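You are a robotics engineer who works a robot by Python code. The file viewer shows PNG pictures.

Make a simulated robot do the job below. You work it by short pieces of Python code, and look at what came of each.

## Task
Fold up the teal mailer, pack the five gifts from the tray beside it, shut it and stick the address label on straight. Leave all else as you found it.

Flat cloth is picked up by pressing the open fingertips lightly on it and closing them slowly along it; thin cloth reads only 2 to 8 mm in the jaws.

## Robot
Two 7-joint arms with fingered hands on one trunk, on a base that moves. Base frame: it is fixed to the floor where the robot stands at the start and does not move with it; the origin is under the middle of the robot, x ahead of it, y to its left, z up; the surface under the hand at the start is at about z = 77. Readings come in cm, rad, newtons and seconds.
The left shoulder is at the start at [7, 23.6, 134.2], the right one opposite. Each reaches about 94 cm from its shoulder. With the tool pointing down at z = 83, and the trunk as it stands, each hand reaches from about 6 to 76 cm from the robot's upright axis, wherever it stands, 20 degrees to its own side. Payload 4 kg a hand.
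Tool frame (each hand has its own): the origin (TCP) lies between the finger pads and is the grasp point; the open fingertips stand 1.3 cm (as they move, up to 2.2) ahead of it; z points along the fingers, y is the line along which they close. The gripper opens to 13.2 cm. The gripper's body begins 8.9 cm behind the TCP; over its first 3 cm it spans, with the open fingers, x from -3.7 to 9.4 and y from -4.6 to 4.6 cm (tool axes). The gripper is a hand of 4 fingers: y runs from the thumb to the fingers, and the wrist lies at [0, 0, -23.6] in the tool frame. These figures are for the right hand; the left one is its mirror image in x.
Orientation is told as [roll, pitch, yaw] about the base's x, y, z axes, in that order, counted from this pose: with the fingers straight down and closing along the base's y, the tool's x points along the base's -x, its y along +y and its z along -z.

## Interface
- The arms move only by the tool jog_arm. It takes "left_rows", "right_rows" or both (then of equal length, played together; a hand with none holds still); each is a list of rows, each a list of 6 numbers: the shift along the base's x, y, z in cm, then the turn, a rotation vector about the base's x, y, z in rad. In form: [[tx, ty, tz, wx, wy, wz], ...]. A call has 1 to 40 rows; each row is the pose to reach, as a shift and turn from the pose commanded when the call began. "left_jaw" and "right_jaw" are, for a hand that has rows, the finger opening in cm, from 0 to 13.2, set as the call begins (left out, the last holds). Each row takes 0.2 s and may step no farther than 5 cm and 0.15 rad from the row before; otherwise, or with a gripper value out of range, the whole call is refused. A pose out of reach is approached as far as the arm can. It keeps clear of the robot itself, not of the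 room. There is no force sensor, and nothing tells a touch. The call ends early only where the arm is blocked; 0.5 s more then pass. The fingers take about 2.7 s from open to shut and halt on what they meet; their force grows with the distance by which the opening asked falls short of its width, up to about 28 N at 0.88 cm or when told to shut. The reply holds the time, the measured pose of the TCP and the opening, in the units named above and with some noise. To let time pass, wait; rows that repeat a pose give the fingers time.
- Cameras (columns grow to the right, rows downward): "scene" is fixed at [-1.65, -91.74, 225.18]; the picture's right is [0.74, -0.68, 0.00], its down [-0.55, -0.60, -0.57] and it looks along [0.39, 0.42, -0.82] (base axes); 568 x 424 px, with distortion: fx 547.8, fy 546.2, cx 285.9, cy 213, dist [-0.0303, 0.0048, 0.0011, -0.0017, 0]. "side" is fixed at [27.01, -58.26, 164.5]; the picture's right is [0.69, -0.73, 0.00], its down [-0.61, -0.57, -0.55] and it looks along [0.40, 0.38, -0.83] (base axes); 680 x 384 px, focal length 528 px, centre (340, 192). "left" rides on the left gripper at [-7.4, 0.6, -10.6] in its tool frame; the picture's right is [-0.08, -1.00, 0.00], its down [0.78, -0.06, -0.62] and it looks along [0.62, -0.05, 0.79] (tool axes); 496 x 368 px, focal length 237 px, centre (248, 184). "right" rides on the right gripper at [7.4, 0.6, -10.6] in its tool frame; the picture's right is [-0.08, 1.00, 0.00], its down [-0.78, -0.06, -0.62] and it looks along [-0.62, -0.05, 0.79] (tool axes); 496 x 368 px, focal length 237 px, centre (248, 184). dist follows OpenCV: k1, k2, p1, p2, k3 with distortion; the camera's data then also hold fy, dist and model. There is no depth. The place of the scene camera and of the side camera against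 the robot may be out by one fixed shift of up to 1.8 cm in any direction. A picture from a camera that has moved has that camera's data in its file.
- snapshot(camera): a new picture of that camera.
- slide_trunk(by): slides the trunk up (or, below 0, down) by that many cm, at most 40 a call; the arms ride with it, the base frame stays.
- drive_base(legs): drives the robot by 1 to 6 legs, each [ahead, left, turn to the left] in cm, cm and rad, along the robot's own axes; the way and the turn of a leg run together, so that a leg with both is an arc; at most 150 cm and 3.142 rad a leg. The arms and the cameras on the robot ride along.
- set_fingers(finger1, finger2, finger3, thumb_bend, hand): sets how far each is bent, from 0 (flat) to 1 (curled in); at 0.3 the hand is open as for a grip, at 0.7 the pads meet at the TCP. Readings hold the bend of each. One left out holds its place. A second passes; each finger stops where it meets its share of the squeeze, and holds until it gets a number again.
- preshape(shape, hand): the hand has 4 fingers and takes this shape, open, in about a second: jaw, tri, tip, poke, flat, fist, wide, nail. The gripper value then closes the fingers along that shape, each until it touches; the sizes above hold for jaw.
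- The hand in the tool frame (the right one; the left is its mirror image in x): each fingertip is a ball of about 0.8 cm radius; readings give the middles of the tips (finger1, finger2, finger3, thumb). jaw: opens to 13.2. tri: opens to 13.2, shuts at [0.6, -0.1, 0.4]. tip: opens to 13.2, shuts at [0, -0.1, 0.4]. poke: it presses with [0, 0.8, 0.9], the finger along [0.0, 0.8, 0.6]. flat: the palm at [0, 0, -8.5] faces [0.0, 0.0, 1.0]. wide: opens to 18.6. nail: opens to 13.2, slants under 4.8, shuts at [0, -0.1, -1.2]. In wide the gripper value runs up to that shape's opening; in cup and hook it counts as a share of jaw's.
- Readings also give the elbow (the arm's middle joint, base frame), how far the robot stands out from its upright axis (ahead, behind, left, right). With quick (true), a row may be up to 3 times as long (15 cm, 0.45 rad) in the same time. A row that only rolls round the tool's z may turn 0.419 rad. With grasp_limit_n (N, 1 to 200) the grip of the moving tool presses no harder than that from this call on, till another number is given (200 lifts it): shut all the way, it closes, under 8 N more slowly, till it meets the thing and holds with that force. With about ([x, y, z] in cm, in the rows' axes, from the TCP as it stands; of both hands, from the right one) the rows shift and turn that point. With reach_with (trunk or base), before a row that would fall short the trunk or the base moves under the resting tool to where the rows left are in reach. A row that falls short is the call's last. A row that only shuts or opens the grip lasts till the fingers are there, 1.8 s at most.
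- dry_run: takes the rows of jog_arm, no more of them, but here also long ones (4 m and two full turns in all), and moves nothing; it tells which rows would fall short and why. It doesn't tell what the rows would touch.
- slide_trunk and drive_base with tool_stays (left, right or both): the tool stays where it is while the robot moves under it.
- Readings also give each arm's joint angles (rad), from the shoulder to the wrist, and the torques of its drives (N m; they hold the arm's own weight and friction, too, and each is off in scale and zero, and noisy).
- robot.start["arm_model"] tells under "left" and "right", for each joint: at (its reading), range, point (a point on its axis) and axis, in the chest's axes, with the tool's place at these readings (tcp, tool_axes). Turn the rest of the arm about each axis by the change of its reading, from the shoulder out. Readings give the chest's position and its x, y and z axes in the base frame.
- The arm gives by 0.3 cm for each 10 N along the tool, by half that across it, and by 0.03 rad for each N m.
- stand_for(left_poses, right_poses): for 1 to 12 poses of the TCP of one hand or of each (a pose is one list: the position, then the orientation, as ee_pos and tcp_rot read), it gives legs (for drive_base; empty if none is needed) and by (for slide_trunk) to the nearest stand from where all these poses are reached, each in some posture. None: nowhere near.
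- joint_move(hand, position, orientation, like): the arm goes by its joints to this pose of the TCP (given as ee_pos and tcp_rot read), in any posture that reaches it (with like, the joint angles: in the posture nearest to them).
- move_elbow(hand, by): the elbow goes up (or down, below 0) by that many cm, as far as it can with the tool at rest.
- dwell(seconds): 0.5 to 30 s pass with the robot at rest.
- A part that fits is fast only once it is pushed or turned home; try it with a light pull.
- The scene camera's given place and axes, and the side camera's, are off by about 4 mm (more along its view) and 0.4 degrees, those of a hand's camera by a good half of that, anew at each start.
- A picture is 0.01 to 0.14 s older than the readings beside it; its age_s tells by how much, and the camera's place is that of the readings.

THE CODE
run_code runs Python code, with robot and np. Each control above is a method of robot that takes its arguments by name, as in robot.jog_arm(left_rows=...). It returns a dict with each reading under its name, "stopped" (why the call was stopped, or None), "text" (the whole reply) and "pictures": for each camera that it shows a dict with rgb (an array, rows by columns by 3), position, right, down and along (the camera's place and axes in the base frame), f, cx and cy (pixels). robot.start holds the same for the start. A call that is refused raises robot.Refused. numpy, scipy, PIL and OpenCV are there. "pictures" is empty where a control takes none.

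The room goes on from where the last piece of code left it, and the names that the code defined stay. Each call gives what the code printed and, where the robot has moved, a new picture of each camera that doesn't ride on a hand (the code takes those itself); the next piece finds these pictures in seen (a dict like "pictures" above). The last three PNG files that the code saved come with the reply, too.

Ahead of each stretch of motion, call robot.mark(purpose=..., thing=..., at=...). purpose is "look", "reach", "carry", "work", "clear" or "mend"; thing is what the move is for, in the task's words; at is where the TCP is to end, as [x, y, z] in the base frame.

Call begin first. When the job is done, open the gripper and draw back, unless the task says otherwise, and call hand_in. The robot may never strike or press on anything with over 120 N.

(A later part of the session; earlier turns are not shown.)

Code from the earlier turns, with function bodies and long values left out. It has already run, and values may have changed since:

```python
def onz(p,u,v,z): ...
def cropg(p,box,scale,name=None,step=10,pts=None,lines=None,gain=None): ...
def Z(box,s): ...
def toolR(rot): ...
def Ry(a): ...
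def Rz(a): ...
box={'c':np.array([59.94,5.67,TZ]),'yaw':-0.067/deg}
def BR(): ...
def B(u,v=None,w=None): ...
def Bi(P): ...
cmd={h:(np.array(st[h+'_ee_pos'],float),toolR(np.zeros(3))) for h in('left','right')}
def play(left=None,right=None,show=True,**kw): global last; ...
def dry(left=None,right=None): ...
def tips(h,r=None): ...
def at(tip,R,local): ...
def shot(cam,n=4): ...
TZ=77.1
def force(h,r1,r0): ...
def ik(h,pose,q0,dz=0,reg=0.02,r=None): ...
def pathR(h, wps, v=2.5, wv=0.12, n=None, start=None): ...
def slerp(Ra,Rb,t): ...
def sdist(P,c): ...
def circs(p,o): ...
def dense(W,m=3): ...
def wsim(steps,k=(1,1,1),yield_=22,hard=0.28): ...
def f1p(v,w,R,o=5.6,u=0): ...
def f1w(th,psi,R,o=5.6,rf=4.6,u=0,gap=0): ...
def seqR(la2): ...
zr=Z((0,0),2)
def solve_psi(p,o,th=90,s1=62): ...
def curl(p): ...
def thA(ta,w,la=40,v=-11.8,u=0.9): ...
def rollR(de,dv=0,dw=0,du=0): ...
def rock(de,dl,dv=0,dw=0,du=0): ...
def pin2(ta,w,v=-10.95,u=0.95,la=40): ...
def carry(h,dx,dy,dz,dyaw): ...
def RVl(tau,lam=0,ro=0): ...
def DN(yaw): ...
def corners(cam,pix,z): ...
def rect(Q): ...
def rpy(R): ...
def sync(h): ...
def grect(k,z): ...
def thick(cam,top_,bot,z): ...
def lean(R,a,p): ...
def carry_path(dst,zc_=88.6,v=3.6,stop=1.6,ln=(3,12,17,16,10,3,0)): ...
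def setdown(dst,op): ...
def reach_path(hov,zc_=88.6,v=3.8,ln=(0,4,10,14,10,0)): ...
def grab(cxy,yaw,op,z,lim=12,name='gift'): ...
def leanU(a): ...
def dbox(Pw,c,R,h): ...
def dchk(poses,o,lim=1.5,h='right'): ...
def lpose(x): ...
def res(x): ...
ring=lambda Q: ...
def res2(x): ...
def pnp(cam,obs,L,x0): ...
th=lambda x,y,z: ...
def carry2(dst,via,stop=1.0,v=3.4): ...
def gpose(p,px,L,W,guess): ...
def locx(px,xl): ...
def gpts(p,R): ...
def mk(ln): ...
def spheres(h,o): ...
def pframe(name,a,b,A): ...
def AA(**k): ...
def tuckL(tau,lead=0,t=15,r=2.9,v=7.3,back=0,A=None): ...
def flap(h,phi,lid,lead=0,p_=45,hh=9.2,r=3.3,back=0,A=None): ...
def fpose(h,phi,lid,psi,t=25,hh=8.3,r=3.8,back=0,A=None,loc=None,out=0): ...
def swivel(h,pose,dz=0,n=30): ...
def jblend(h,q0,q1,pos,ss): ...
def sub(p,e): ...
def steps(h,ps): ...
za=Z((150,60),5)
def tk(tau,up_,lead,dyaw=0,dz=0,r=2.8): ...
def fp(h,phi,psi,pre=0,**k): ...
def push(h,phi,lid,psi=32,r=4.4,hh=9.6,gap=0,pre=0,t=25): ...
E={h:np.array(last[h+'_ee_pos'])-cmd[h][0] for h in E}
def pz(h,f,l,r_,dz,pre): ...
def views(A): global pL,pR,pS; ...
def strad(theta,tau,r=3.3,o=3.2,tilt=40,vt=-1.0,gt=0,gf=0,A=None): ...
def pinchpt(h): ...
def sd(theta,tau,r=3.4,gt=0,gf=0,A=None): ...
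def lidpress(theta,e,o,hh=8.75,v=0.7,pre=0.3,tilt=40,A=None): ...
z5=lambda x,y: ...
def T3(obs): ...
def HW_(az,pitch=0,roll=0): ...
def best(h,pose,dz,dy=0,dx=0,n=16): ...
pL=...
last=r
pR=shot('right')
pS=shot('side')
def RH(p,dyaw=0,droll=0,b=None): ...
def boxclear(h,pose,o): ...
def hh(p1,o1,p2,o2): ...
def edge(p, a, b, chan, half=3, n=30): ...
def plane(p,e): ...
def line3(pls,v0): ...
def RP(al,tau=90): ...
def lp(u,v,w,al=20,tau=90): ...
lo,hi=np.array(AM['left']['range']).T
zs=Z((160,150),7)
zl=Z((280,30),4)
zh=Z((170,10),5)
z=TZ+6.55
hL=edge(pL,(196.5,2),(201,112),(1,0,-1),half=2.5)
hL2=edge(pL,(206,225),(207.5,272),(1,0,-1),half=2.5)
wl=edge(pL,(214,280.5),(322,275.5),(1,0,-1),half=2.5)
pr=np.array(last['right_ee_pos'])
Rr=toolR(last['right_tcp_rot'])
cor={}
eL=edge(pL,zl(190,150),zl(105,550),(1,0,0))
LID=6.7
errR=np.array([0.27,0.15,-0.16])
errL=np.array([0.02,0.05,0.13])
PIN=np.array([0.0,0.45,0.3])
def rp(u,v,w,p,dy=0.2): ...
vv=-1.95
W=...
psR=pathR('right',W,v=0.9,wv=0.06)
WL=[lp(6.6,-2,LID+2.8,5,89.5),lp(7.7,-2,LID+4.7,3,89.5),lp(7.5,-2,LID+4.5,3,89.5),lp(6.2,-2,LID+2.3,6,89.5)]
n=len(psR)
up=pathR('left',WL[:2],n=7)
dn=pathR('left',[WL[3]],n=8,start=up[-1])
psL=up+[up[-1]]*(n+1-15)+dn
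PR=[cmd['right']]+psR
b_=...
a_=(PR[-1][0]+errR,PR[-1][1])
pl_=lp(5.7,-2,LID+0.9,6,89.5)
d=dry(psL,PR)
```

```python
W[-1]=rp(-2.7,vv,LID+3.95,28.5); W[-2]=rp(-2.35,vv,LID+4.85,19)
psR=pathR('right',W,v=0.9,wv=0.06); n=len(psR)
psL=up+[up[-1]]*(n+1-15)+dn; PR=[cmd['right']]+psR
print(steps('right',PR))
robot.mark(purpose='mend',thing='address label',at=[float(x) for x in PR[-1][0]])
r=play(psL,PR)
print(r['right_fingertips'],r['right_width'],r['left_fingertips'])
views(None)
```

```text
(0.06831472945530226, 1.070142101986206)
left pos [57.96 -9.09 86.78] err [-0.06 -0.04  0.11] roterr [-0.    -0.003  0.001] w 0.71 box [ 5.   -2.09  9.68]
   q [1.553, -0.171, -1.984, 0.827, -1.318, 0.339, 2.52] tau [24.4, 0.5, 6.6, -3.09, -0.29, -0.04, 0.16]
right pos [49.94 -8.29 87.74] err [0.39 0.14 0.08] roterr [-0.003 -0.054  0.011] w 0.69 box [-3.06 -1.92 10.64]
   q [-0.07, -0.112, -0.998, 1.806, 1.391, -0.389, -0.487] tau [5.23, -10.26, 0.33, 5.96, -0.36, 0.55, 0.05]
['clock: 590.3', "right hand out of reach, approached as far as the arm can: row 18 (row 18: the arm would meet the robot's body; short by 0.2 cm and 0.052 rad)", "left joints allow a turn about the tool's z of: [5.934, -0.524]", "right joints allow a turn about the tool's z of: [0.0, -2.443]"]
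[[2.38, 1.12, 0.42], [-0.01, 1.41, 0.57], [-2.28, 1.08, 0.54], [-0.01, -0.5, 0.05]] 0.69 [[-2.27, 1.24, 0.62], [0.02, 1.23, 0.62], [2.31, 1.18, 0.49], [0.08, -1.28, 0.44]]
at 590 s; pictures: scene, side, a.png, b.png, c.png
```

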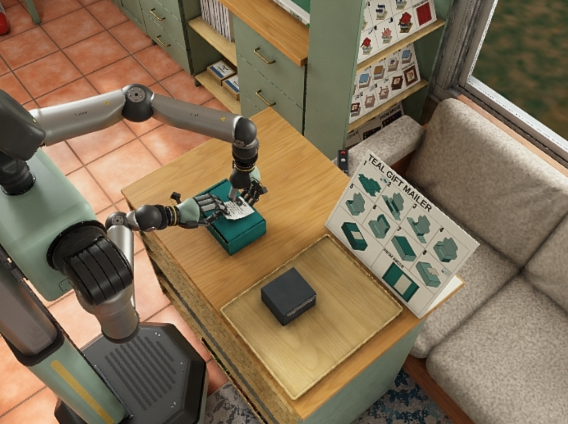

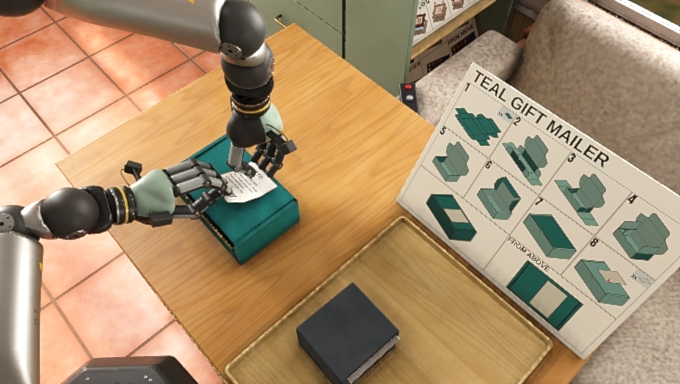

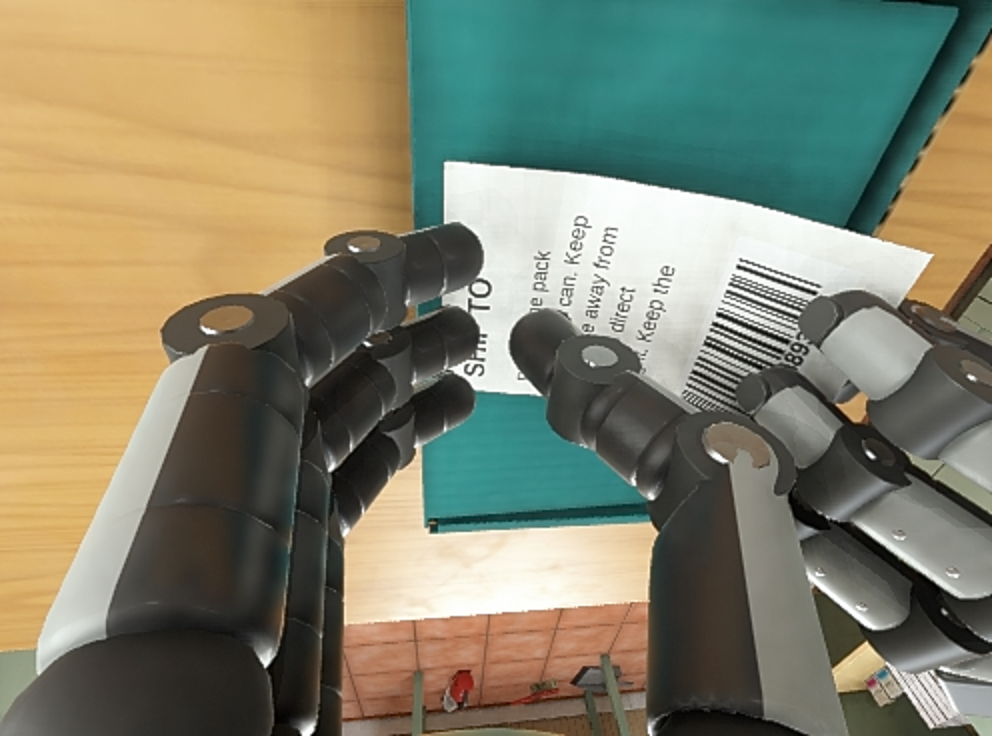

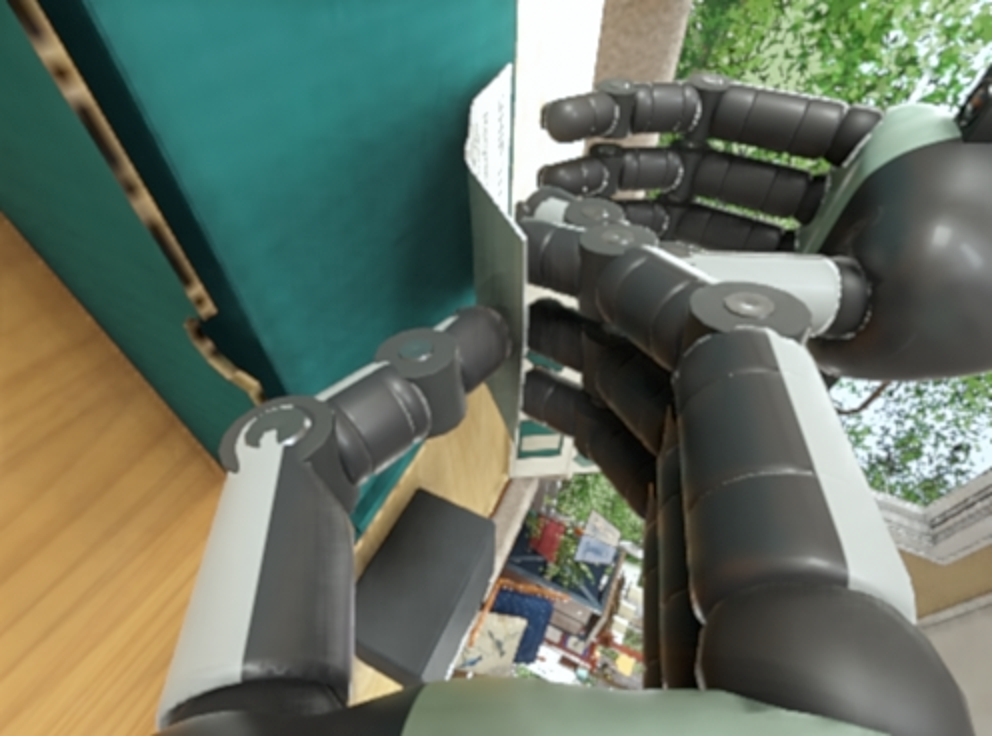

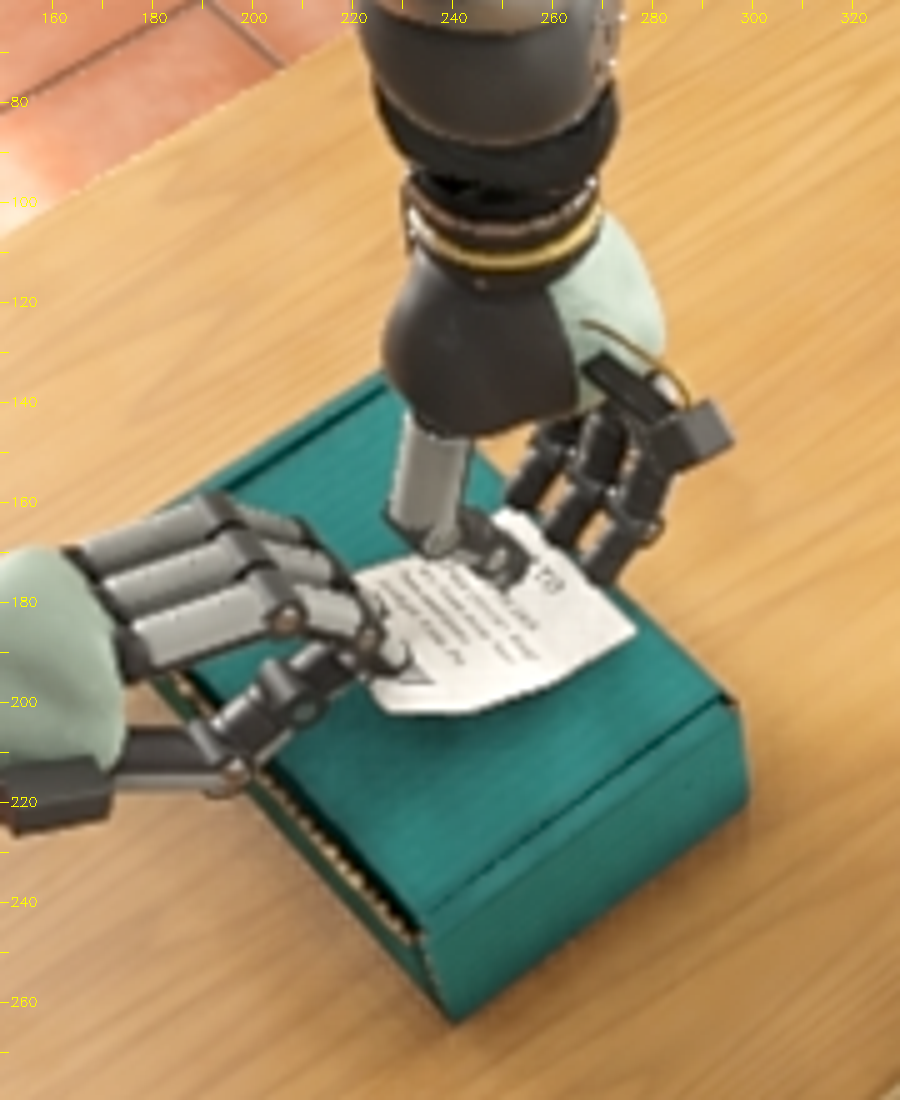

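```python
cropg(pL,(190,50,360,220),6,'a.png',step=10)
hL=edge(pL,(203.5,2),(207,112),(1,0,-1),half=2.5); eL=edge(pL,(221.8,82),(221.8,112),(1,0,0),half=2.5); sL=edge(pL,(224,80.5),(275,84),(1,0,0),half=2.5); s2=edge(pL,(238,195.5),(268,197),(1,0,0),half=2.5)
z=TZ+6.65
for nm,e in(('hinge',hL),('far',eL),('right side',sL),('left side',s2)):
    a_,b_=Bi(onz(pL,*e[0],z)),Bi(onz(pL,*e[1],z)); d=b_-a_; print(nm,e[2],a_.round(2),b_.round(2),((np.degrees(np.arctan2(d[1],d[0]))+45)%90-45).round(2))
pr=np.array(last['right_ee_pos']); Rr=toolR(last['right_tcp_rot'])
print('pinch',Bi(pr+Rr@PIN).round(2))
for nm,ob in dict(FL=[(pS,za(505,507),1),(pR,zr(511,63),1)],FR=[(pS,za(637,629),1),(pL,zr(444,161),1)],NR=[(pS,za(388,714),1),(pL,zr(935,254),1)]).items():
    x,f=T3(ob); print(nm,Bi(x).round(2),f)
pl_=lp(5.6,-2,LID+0.9,6,89.5)
for o in(2.2,2.6,3.0): print(o,hh((pr,Rr),o,(pl_[0]+errL,pl_[1]),0.75),boxclear('right',(pr,Rr),o)[:2])
print(last['right_elbow'])
```

```text
hinge 0.12 [ 7.15 -9.01  6.65] [ 7.14 -4.12  6.65] 0.08
far 0.01 [ 6.3  -5.76  6.65] [ 6.29 -4.15  6.65] 0.45
right side 0.18 [ 6.17 -5.86  6.65] [ 3.45 -5.74  6.65] -2.57
left side 0.2 [5.04 2.02 6.65] [2.79 2.26 6.65] -6.06
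pinch [-2.6  -1.94 10.92]
FL [5.95 1.86 6.93] [ 0.1  0.9  0.2 -0.2]
FR [ 6.3  -5.96  7.1 ] [1.  0.2 0.2 0.2]
NR [-3.74 -5.77 11.5 ] [1.  1.2 0.  0.4]
2.2 ('f2tip', 'thmid', 0.42) ('thmid', 0.4)
2.6 ('f2tip', 'thmid', 0.28) ('thmid', 0.29)
3.0 ('f2tip', 'thmid', 0.15) ('thmid', 0.17)
[6.27, -23.82, 93.24]
at 590 s; pictures: a.png
```

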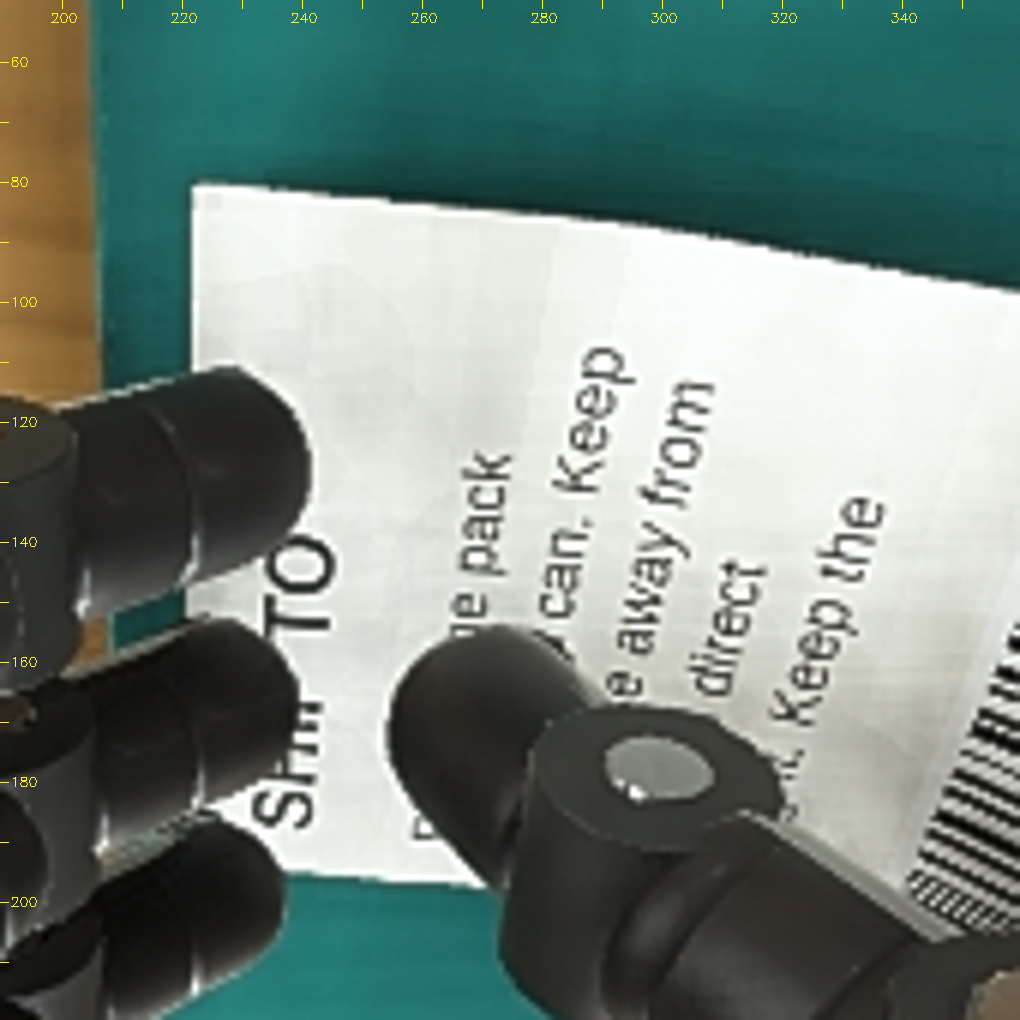

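```python
sync('right'); errL=np.array(last['left_ee_pos'])-cmd['left'][0]
p0,R0=cmd['right']; b0=Bi(p0); Rv=lambda a:BR()@Ry(a)@BR().T
wps=[(B(b0+[-2.2,-0.1,0.35]),Rz(1)@Rv(-2.5)@R0),(B(b0+[-5.2,-1.2,1.3]),Rz(5)@Rv(-7)@R0),(B(-11.0,-19,16),HW_(10,15))]
psR=pathR('right',wps[:2],v=1.2,wv=0.05); ps2=pathR('right',wps[2:],v=2,wv=0.06,start=psR[-1])
pinL=lp(5.65,-2.0,7.42,6,89.5); aL=(pinL[0]+errL+[0,0,0.25],pinL[1])
for p in psR: print(Bi(p[0]).round(1),hh(p,2.6,aL,0.75),boxclear('right',p,2.6)[:2])
d=dry(None,psR+ps2)
psL=pathR('left',[pinL],v=0.4); d=dry(psL,None); print(len(psL))
```

```text
[-3.6 -1.9 10.7] ('f2tip', 'thmid', 0.81) ('thmid', 0.35)
[-4.7 -2.  10.9] ('f2tip', 'thmid', 1.92) ('thmid', 0.67)
[-5.8 -2.1 11.1] ('f2tip', 'thmid', 3.04) ('thdist', 1.02)
[-6.8 -2.4 11.4] ('f2tip', 'thmid', 4.16) ('thdist', 1.43)
[-7.8 -2.9 11.8] ('f1tip', 'thmid', 5.2) ('thtip', 1.93)
[-8.3 -3.1 11.9] ('f1tip', 'thmid', 5.62) ('thtip', 2.21)
every row is in reach
right fingertips at the last pose, as now bent (base frame): [[40.8, -22.3, 94.1], [41.5, -24.5, 94.3], [41.7, -26.8, 94.1], [40.4, -24.7, 92.7]]
every row is in reach
left fingertips at the last pose, as now bent (base frame): [[58.4, -11.3, 84.7], [58.6, -9.0, 84.7], [58.8, -6.7, 84.6], [56.1, -8.8, 85.0]]
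5
at 590 s; pictures: scene, side
```

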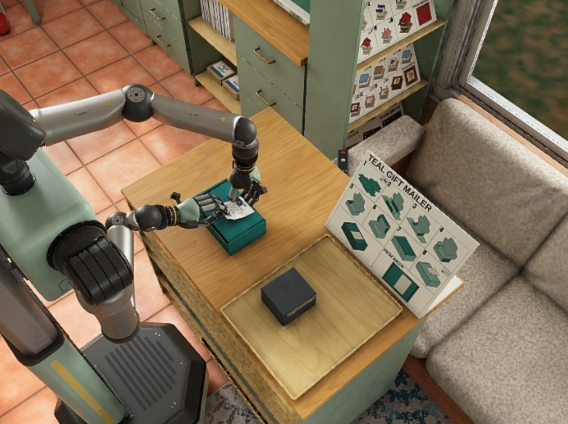

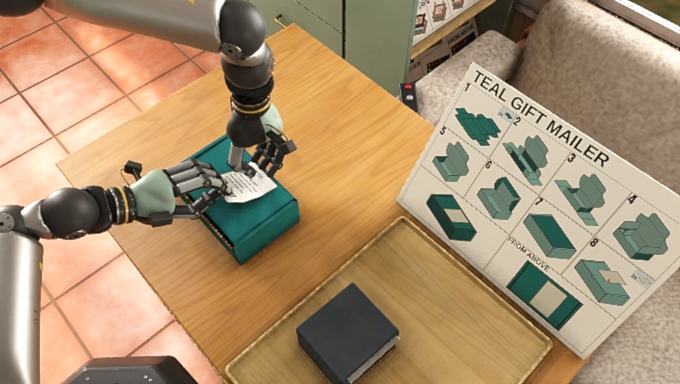

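```python
pinL=lp(5.65,-2.0,7.33,6,89.5); psL=pathR('left',[pinL],v=0.4)
robot.mark(purpose='work',thing='address label',at=[float(x) for x in pinL[0]])
rfree=last
r=play(psL,None)
print(Bi(tips('left')).round(2),force('left',r,rfree).round(1))
pL=shot('left'); cropg(pL,(170,50,360,230),5,'d.png',step=10)
hL=edge(pL,(196,2),(201,112),(1,0,-1),half=6); eL=edge(pL,(216,88),(216,112),(1,0,0),half=7)
res={}
for nm,e in(('hinge',hL),('far',eL)):
    a_,b_=Bi(onz(pL,*e[0],z)),Bi(onz(pL,*e[1],z)); d=b_-a_; res[nm]=((np.degrees(np.arctan2(d[1],d[0]))+45)%90-45); print(nm,e[2],a_.round(2),b_.round(2),res[nm].round(2))
if abs(res['far']-res['hinge'])<1.5 and force('left',r,rfree)[2]>2.5:
    robot.mark(purpose='clear',thing='address label',at=[float(x) for x in cmd['right'][0]])
    r0=last
    r=play(None,[cmd['right']],right_jaw=2.6)
    print(r['right_fingertips'],r['right_width'],force('left',r,r0).round(1),force('right',r,r0).round(1))
views(None)
```

```text
left pos [57.68 -8.81 85.28] err [0.13 0.11 0.26] roterr [-0.001 -0.004  0.001] w 0.76 box [ 4.69 -1.83  8.18]
   q [1.527, -0.164, -1.984, 0.838, -1.3, 0.309, 2.527] tau [21.55, 0.61, 5.8, -2.13, -0.37, 0.03, 0.12]
['clock: 591.8', "left joints allow a turn about the tool's z of: [5.934, -0.524]"]
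[[ 5.87 -4.1   7.46]
 [ 5.81 -1.87  7.55]
 [ 5.84  0.52  7.53]
 [ 3.38 -1.75  7.87]] [ 0.9 -0.1  4.9]
hinge 0.09 [ 7.23 -8.74  6.65] [ 7.23 -4.42  6.65] 0.02
far 0.02 [ 6.17 -5.63  6.65] [ 6.17 -4.47  6.65] -0.16
right pos [49.79 -8.15 87.73] err [-0.15  0.14 -0.01] roterr [ 0.     0.001 -0.   ] w 3.26 box [-3.22 -1.8  10.63]
   q [-0.072, -0.113, -1.0, 1.806, 1.389, -0.389, -0.485] tau [4.97, -8.77, 1.16, 6.12, 0.31, 0.61, -0.06]
['clock: 592.9', "right joints allow a turn about the tool's z of: [0.0, -2.443]"]
[[2.3, 1.98, 0.53], [-0.06, 2.09, 0.62], [-2.27, 2.1, 0.48], [-0.02, -3.08, 0.24]] 3.26 [0.2 0.3 0.1] [-1.5  2.2  1.4]
at 593 s; pictures: scene, side, a.png, b.png, c.png
```

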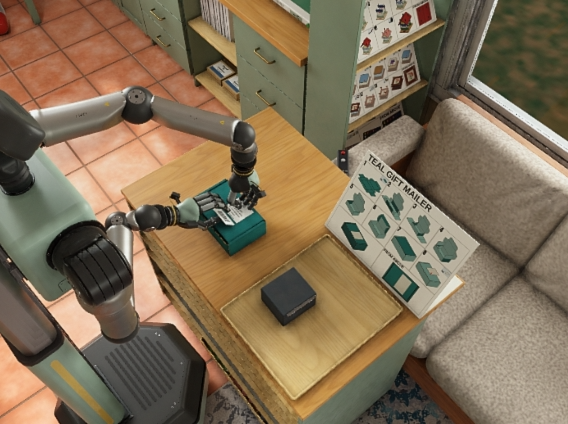

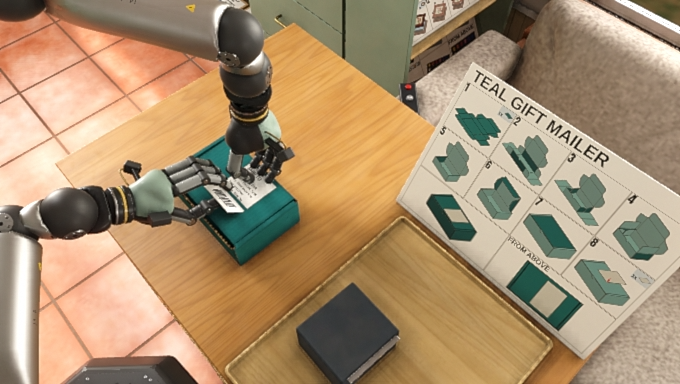

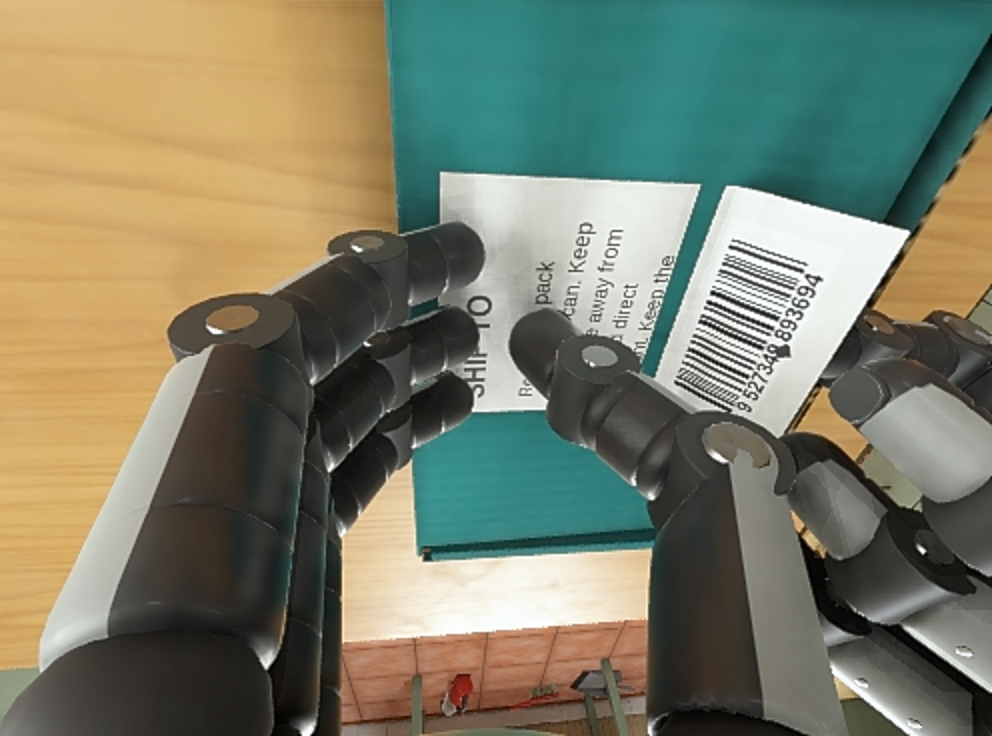

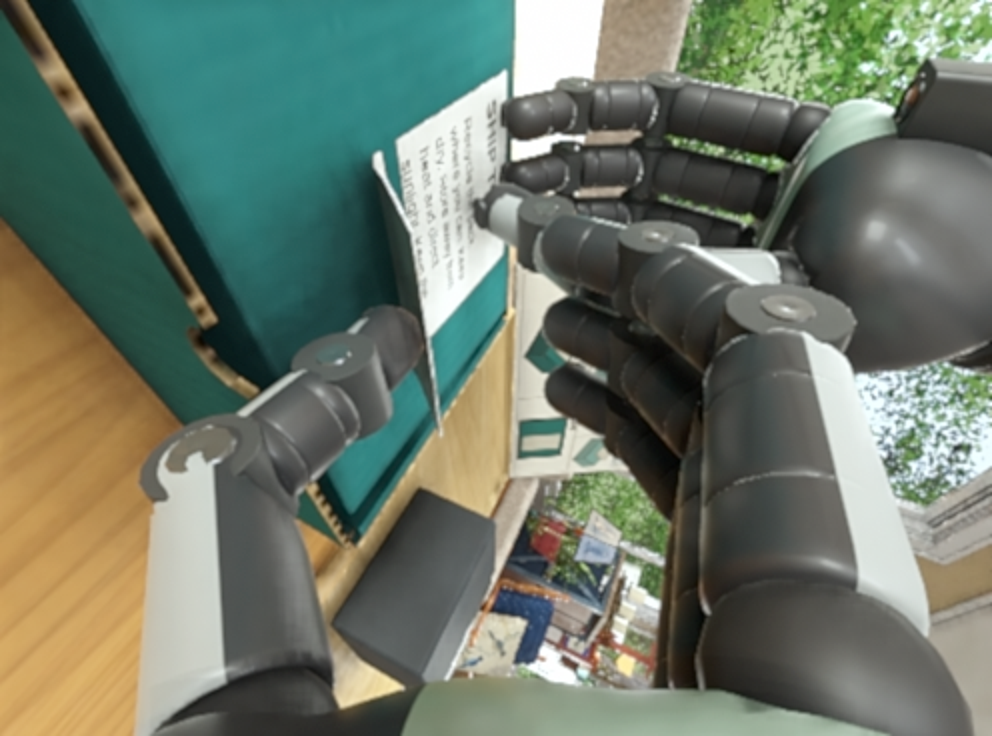

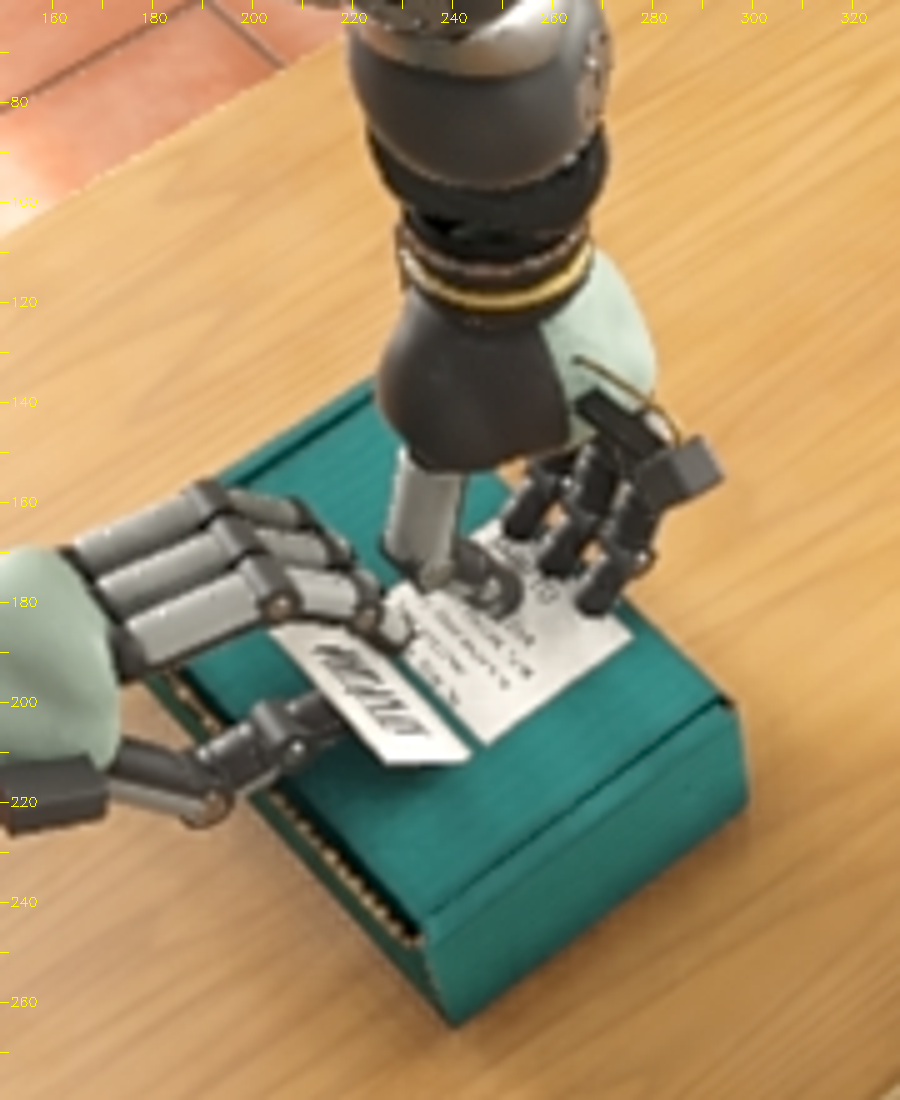

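```python
robot.mark(purpose='clear',thing='address label',at=[float(x) for x in psR[-1][0]])
r=play(None,psR)
print(force('left',r,r0).round(1))
views(None)
```

```text
right pos [44.51 -9.02 89.1 ] err [-0.15  0.05  0.06] roterr [ 0.     0.003 -0.003] w 2.57 box [-8.42 -3.08 12.  ]
   q [-0.286, -0.009, -1.014, 1.972, 1.229, -0.18, -0.457] tau [2.32, -7.57, -0.92, 5.95, -0.25, 0.58, 0.06]
['clock: 594.7', "right joints allow a turn about the tool's z of: [1.047, -2.443]"]
[-0.1  0.2  0.9]
at 595 s; pictures: scene, side, a.png, b.png, c.png
```

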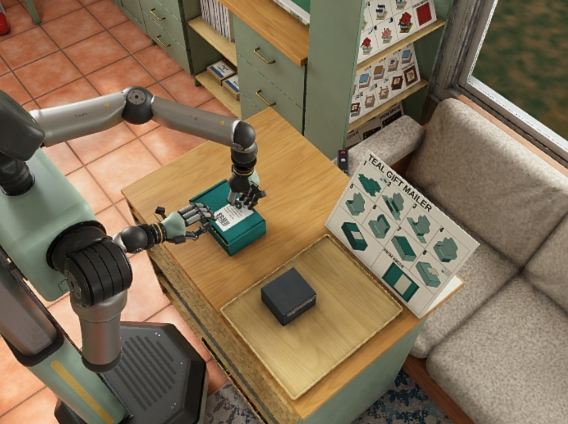

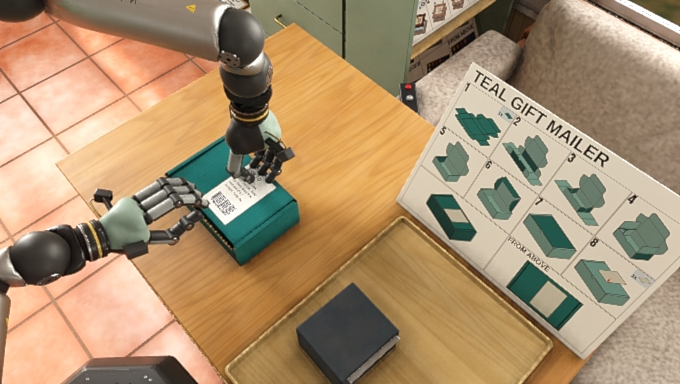

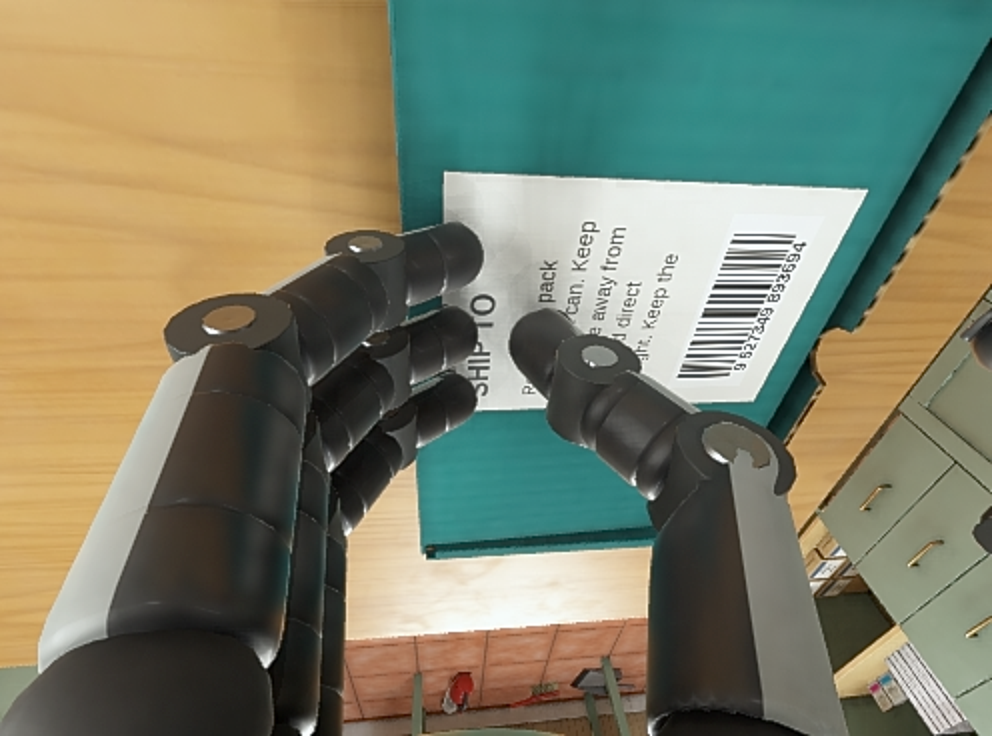

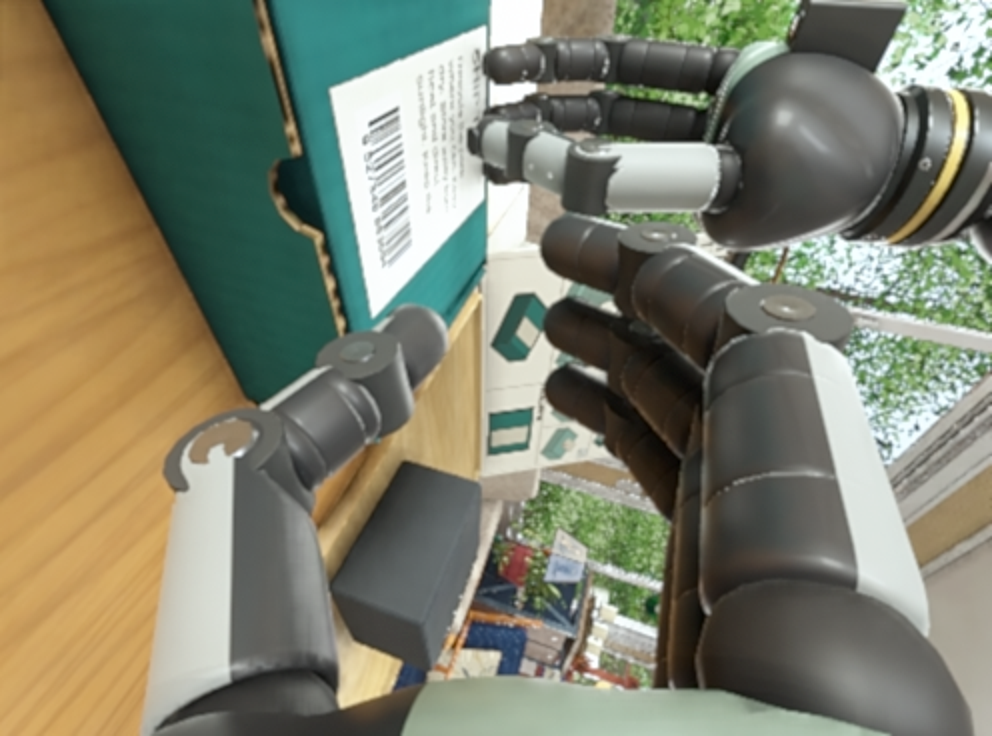

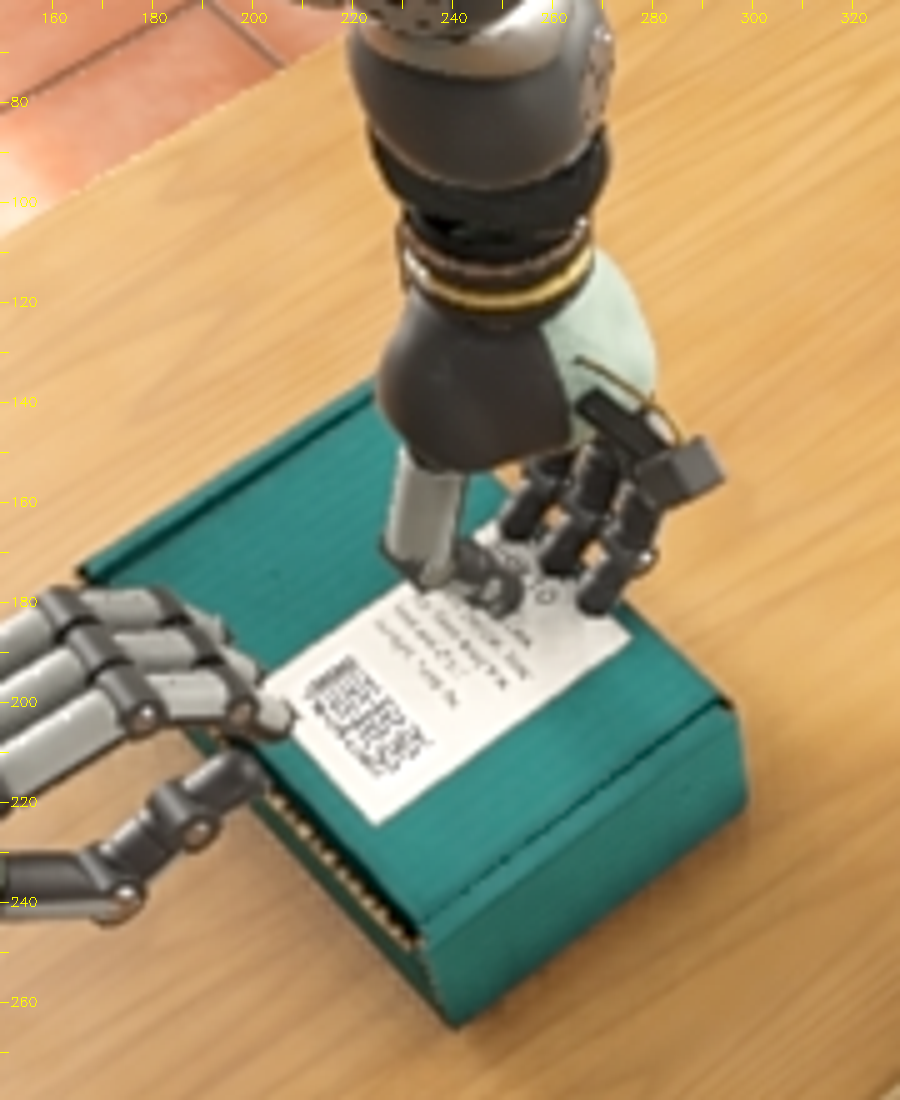

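```python
def meas():
    z=TZ+6.65; o={}
    for nm,e in E.items():
        a_,b_=Bi(onz(pL,*e[0],z)),Bi(onz(pL,*e[1],z)); d=b_-a_; o[nm]=(a_,b_); print(nm,e[2],a_.round(2),b_.round(2),((np.degrees(np.arctan2(d[1],d[0]))+45)%90-45).round(2))
    return o
E=dict(hinge=edge(pL,(194,2),(200,112),(1,0,-1),half=4),far=edge(pL,(221.5,88),(221,110),(1,0,0),half=3),right=edge(pL,(224,85.5),(430,94),(1,0,0),half=3),near=edge(pL,(433,96),(377,198),(1,0,0),half=3),left=edge(pL,(240,205),(270,204.5),(1,0,0),half=3),wall=edge(pL,(216,279),(322,274),(1,0,-1),half=2.5))
o=meas()
errL=np.array([0.05,0.08,0.11])
def wp(u,v,dep=0.5):
    al=6+13*(5.8-u)/10.9
    return lp(u,v,7.55-dep-0.6*(7-u)/13.4,al,89.3)
ql=np.array(last['left_joint angles'])
for u in(5.7,2,-1.5,-5.1):
    for v in(-3.2,-0.7):
        ps=wp(u,v); q,e,el=ik('left',ps,ql); nm,S=spheres('left',0.75); P=Bi(ps[0]+errL+[0,0,0.5]+S[:,:3]@ps[1].T); th=[i for i,k in enumerate(nm) if k.startswith('th')]
        print(u,v,q.round(2),round(e,2),np.minimum(q-lo,hi-q).min().round(2),'thumb low',(P[th,2]-S[th,3]).min().round(2),'at u',P[th[-1],0].round(1))
parkR=(B(-13,-25,22),HW_(12,18))
psR=pathR('right',[(B(-10.5,-9,15),slerp(cmd['right'][1],parkR[1],0.35)),parkR],v=2.4,wv=0.07); print(len(psR))
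d=dry(None,psR)
```

```text
hinge 0.1 [ 6.97 -8.88  6.65] [ 6.92 -4.5   6.65] 0.64
far 0.08 [ 5.88 -5.71  6.65] [ 5.86 -4.64  6.65] 0.6
right 0.16 [ 5.75 -5.83  6.65] [-5.1  -5.9   6.65] 0.41
near 0.08 [-5.34 -5.81  6.65] [-5.37  1.46  6.65] 0.25
left 0.16 [4.55 1.9  6.65] [2.48 1.87 6.65] 1.09
wall 0.16 [ 6.22 11.09  6.65] [-3.85 10.99  6.65] 0.55
5.7 -3.2 [ 1.5  -0.23 -2.03  0.72 -1.29  0.36  2.49] 0.0 0.17 thumb low 7.07 at u 3.2
5.7 -0.7 [ 1.52 -0.14 -2.    0.83 -1.29  0.32  2.5 ] 0.0 0.18 thumb low 7.07 at u 3.2
2 -3.2 [ 1.5  -0.18 -1.97  0.85 -1.34  0.35  2.54] 0.0 0.13 thumb low 7.1 at u -0.5
2 -0.7 [ 1.51 -0.1  -1.96  0.94 -1.33  0.32  2.55] 0.0 0.13 thumb low 7.1 at u -0.5
-1.5 -3.2 [ 1.49 -0.14 -1.94  0.95 -1.37  0.36  2.59] 0.0 0.09 thumb low 7.12 at u -3.9
-1.5 -0.7 [ 1.5  -0.06 -1.93  1.04 -1.37  0.34  2.59] 0.0 0.1 thumb low 7.12 at u -3.9
-5.1 -3.2 [ 1.47 -0.1  -1.91  1.05 -1.4   0.37  2.64] 0.0 0.06 thumb low 7.14 at u -7.5
-5.1 -0.7 [ 1.48 -0.03 -1.91  1.12 -1.4   0.36  2.64] 0.0 0.07 thumb low 7.14 at u -7.5
12
right hand would fall short: row 8, 9, 10, 11, 12 (row 8: joint 4, 5 at its end (1 is at the shoulder); short by 1.8 cm and 0.017 rad; the last pose is in reach with the trunk moved by 5.0 cm; with reach_with the robot looks for a place from which the rows are in reach)
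right fingertips at the last pose, as now bent (base frame): [[38.7, -28.0, 101.0], [39.3, -30.2, 101.0], [39.7, -32.5, 101.0], [37.7, -30.5, 97.0]]
at 595 s; pictures: scene, side
```

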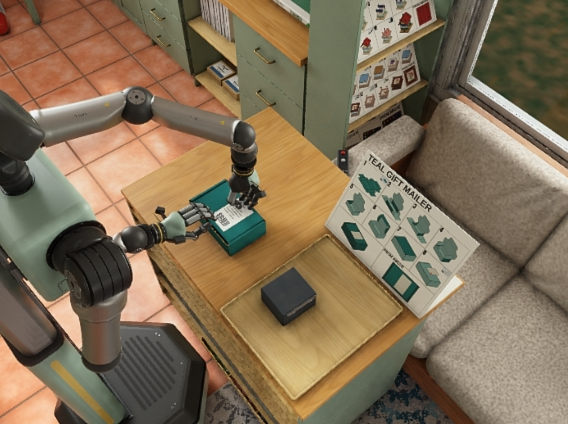

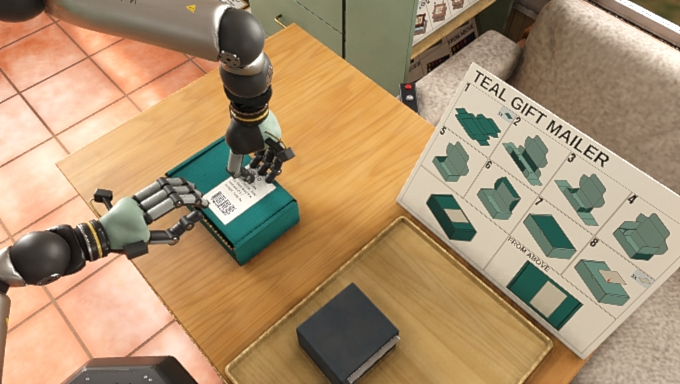

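```python
box['c']=box['c']+BR()@[-0.32,0,0]; box['yaw']+=0.6
parkR=(B(-9.5,-24,17),HW_(20,13))
psR=pathR('right',[(B(-9.8,-9,14),slerp(cmd['right'][1],parkR[1],0.35)),parkR],v=2.4,wv=0.07)
print('left tips now',Bi(tips('left')).round(2))
psL=pathR('left',[wp(5.8,-1.95)],n=3); psL+= [psL[-1]]; psL+=pathR('left',[wp(0.5,-2.0)],v=0.65,start=psL[-1])
n=max(len(psL),len(psR)); PL_=psL+[psL[-1]]*(n-len(psL)); PR=psR+[psR[-1]]*(n-len(psR))
print(n,[hh(a,5,b,0.75)[2] for a,b in zip(PR,PL_)],[boxclear('right',a,5)[1] for a in PR], hh(parkR,5,wp(-4.8,-3.2),0.75))
d=dry(PL_,PR)
if 'every row is in reach' in d['text']:
    robot.mark(purpose='work',thing='address label',at=[float(x) for x in PL_[-1][0]])
    r=play(PL_,PR,right_jaw=5)
    print(Bi(tips('left')).round(2),force('left',r,rfree).round(1))
    views(None)
```

```text
left tips now [[ 6.03 -4.28  7.71]
 [ 6.03 -2.    7.61]
 [ 5.91  0.27  7.64]
 [ 3.52 -1.92  8.06]]
14 [5.73, 6.57, 8.07, 9.49, 10.45, 11.43, 12.39, 12.93, 13.83, 14.52, 14.54, 14.18, 13.92, 13.83] [1.52, 2.33, 3.35, 4.0, 4.7, 6.12, 7.97, 10.05, 12.25, 13.82, 14.35, 14.35, 14.35, 14.35] ('f1tip', 'cam', 10.4)
every row is in reach
left fingertips at the last pose, as now bent (base frame): [[52.9, -11.0, 84.0], [53.1, -8.7, 83.9], [53.1, -6.4, 84.0], [50.7, -8.5, 84.6]]
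right fingertips at the last pose, as now bent (base frame): [[41.7, -27.3, 96.1], [42.6, -29.5, 96.1], [43.3, -31.7, 96.1], [41.4, -29.9, 91.9]]
left pos [52.3  -8.69 85.21] err [ 0.21 -0.07  0.64] roterr [-0.001 -0.005 -0.003] w 0.69 box [-0.38 -2.13  8.11]
   q [1.562, -0.099, -2.005, 1.045, -1.288, 0.389, 2.658] tau [16.15, 0.39, 5.25, -0.59, -0.96, 0.54, 0.25]
right pos [ 41.68 -29.67  94.27] err [-0.02  0.21  0.17] roterr [-0.001  0.004 -0.004] w 5.01 box [ -9.53 -23.79  17.17]
   q [-0.464, 1.314, -0.803, 2.36, 0.848, -0.124, 0.621] tau [2.52, 9.54, 5.1, 5.02, 1.39, 0.5, 0.0]
['clock: 598.0', "left joints allow a turn about the tool's z of: [6.109, -0.349]", "right joints allow a turn about the tool's z of: [2.443, -3.491]"]
[[ 0.75 -4.4   7.33]
 [ 0.74 -2.15  7.36]
 [ 0.6   0.15  7.45]
 [-1.72 -2.05  7.95]] [ 5.8 -0.9 11.4]
at 598 s; pictures: scene, side, a.png, b.png, c.png
```

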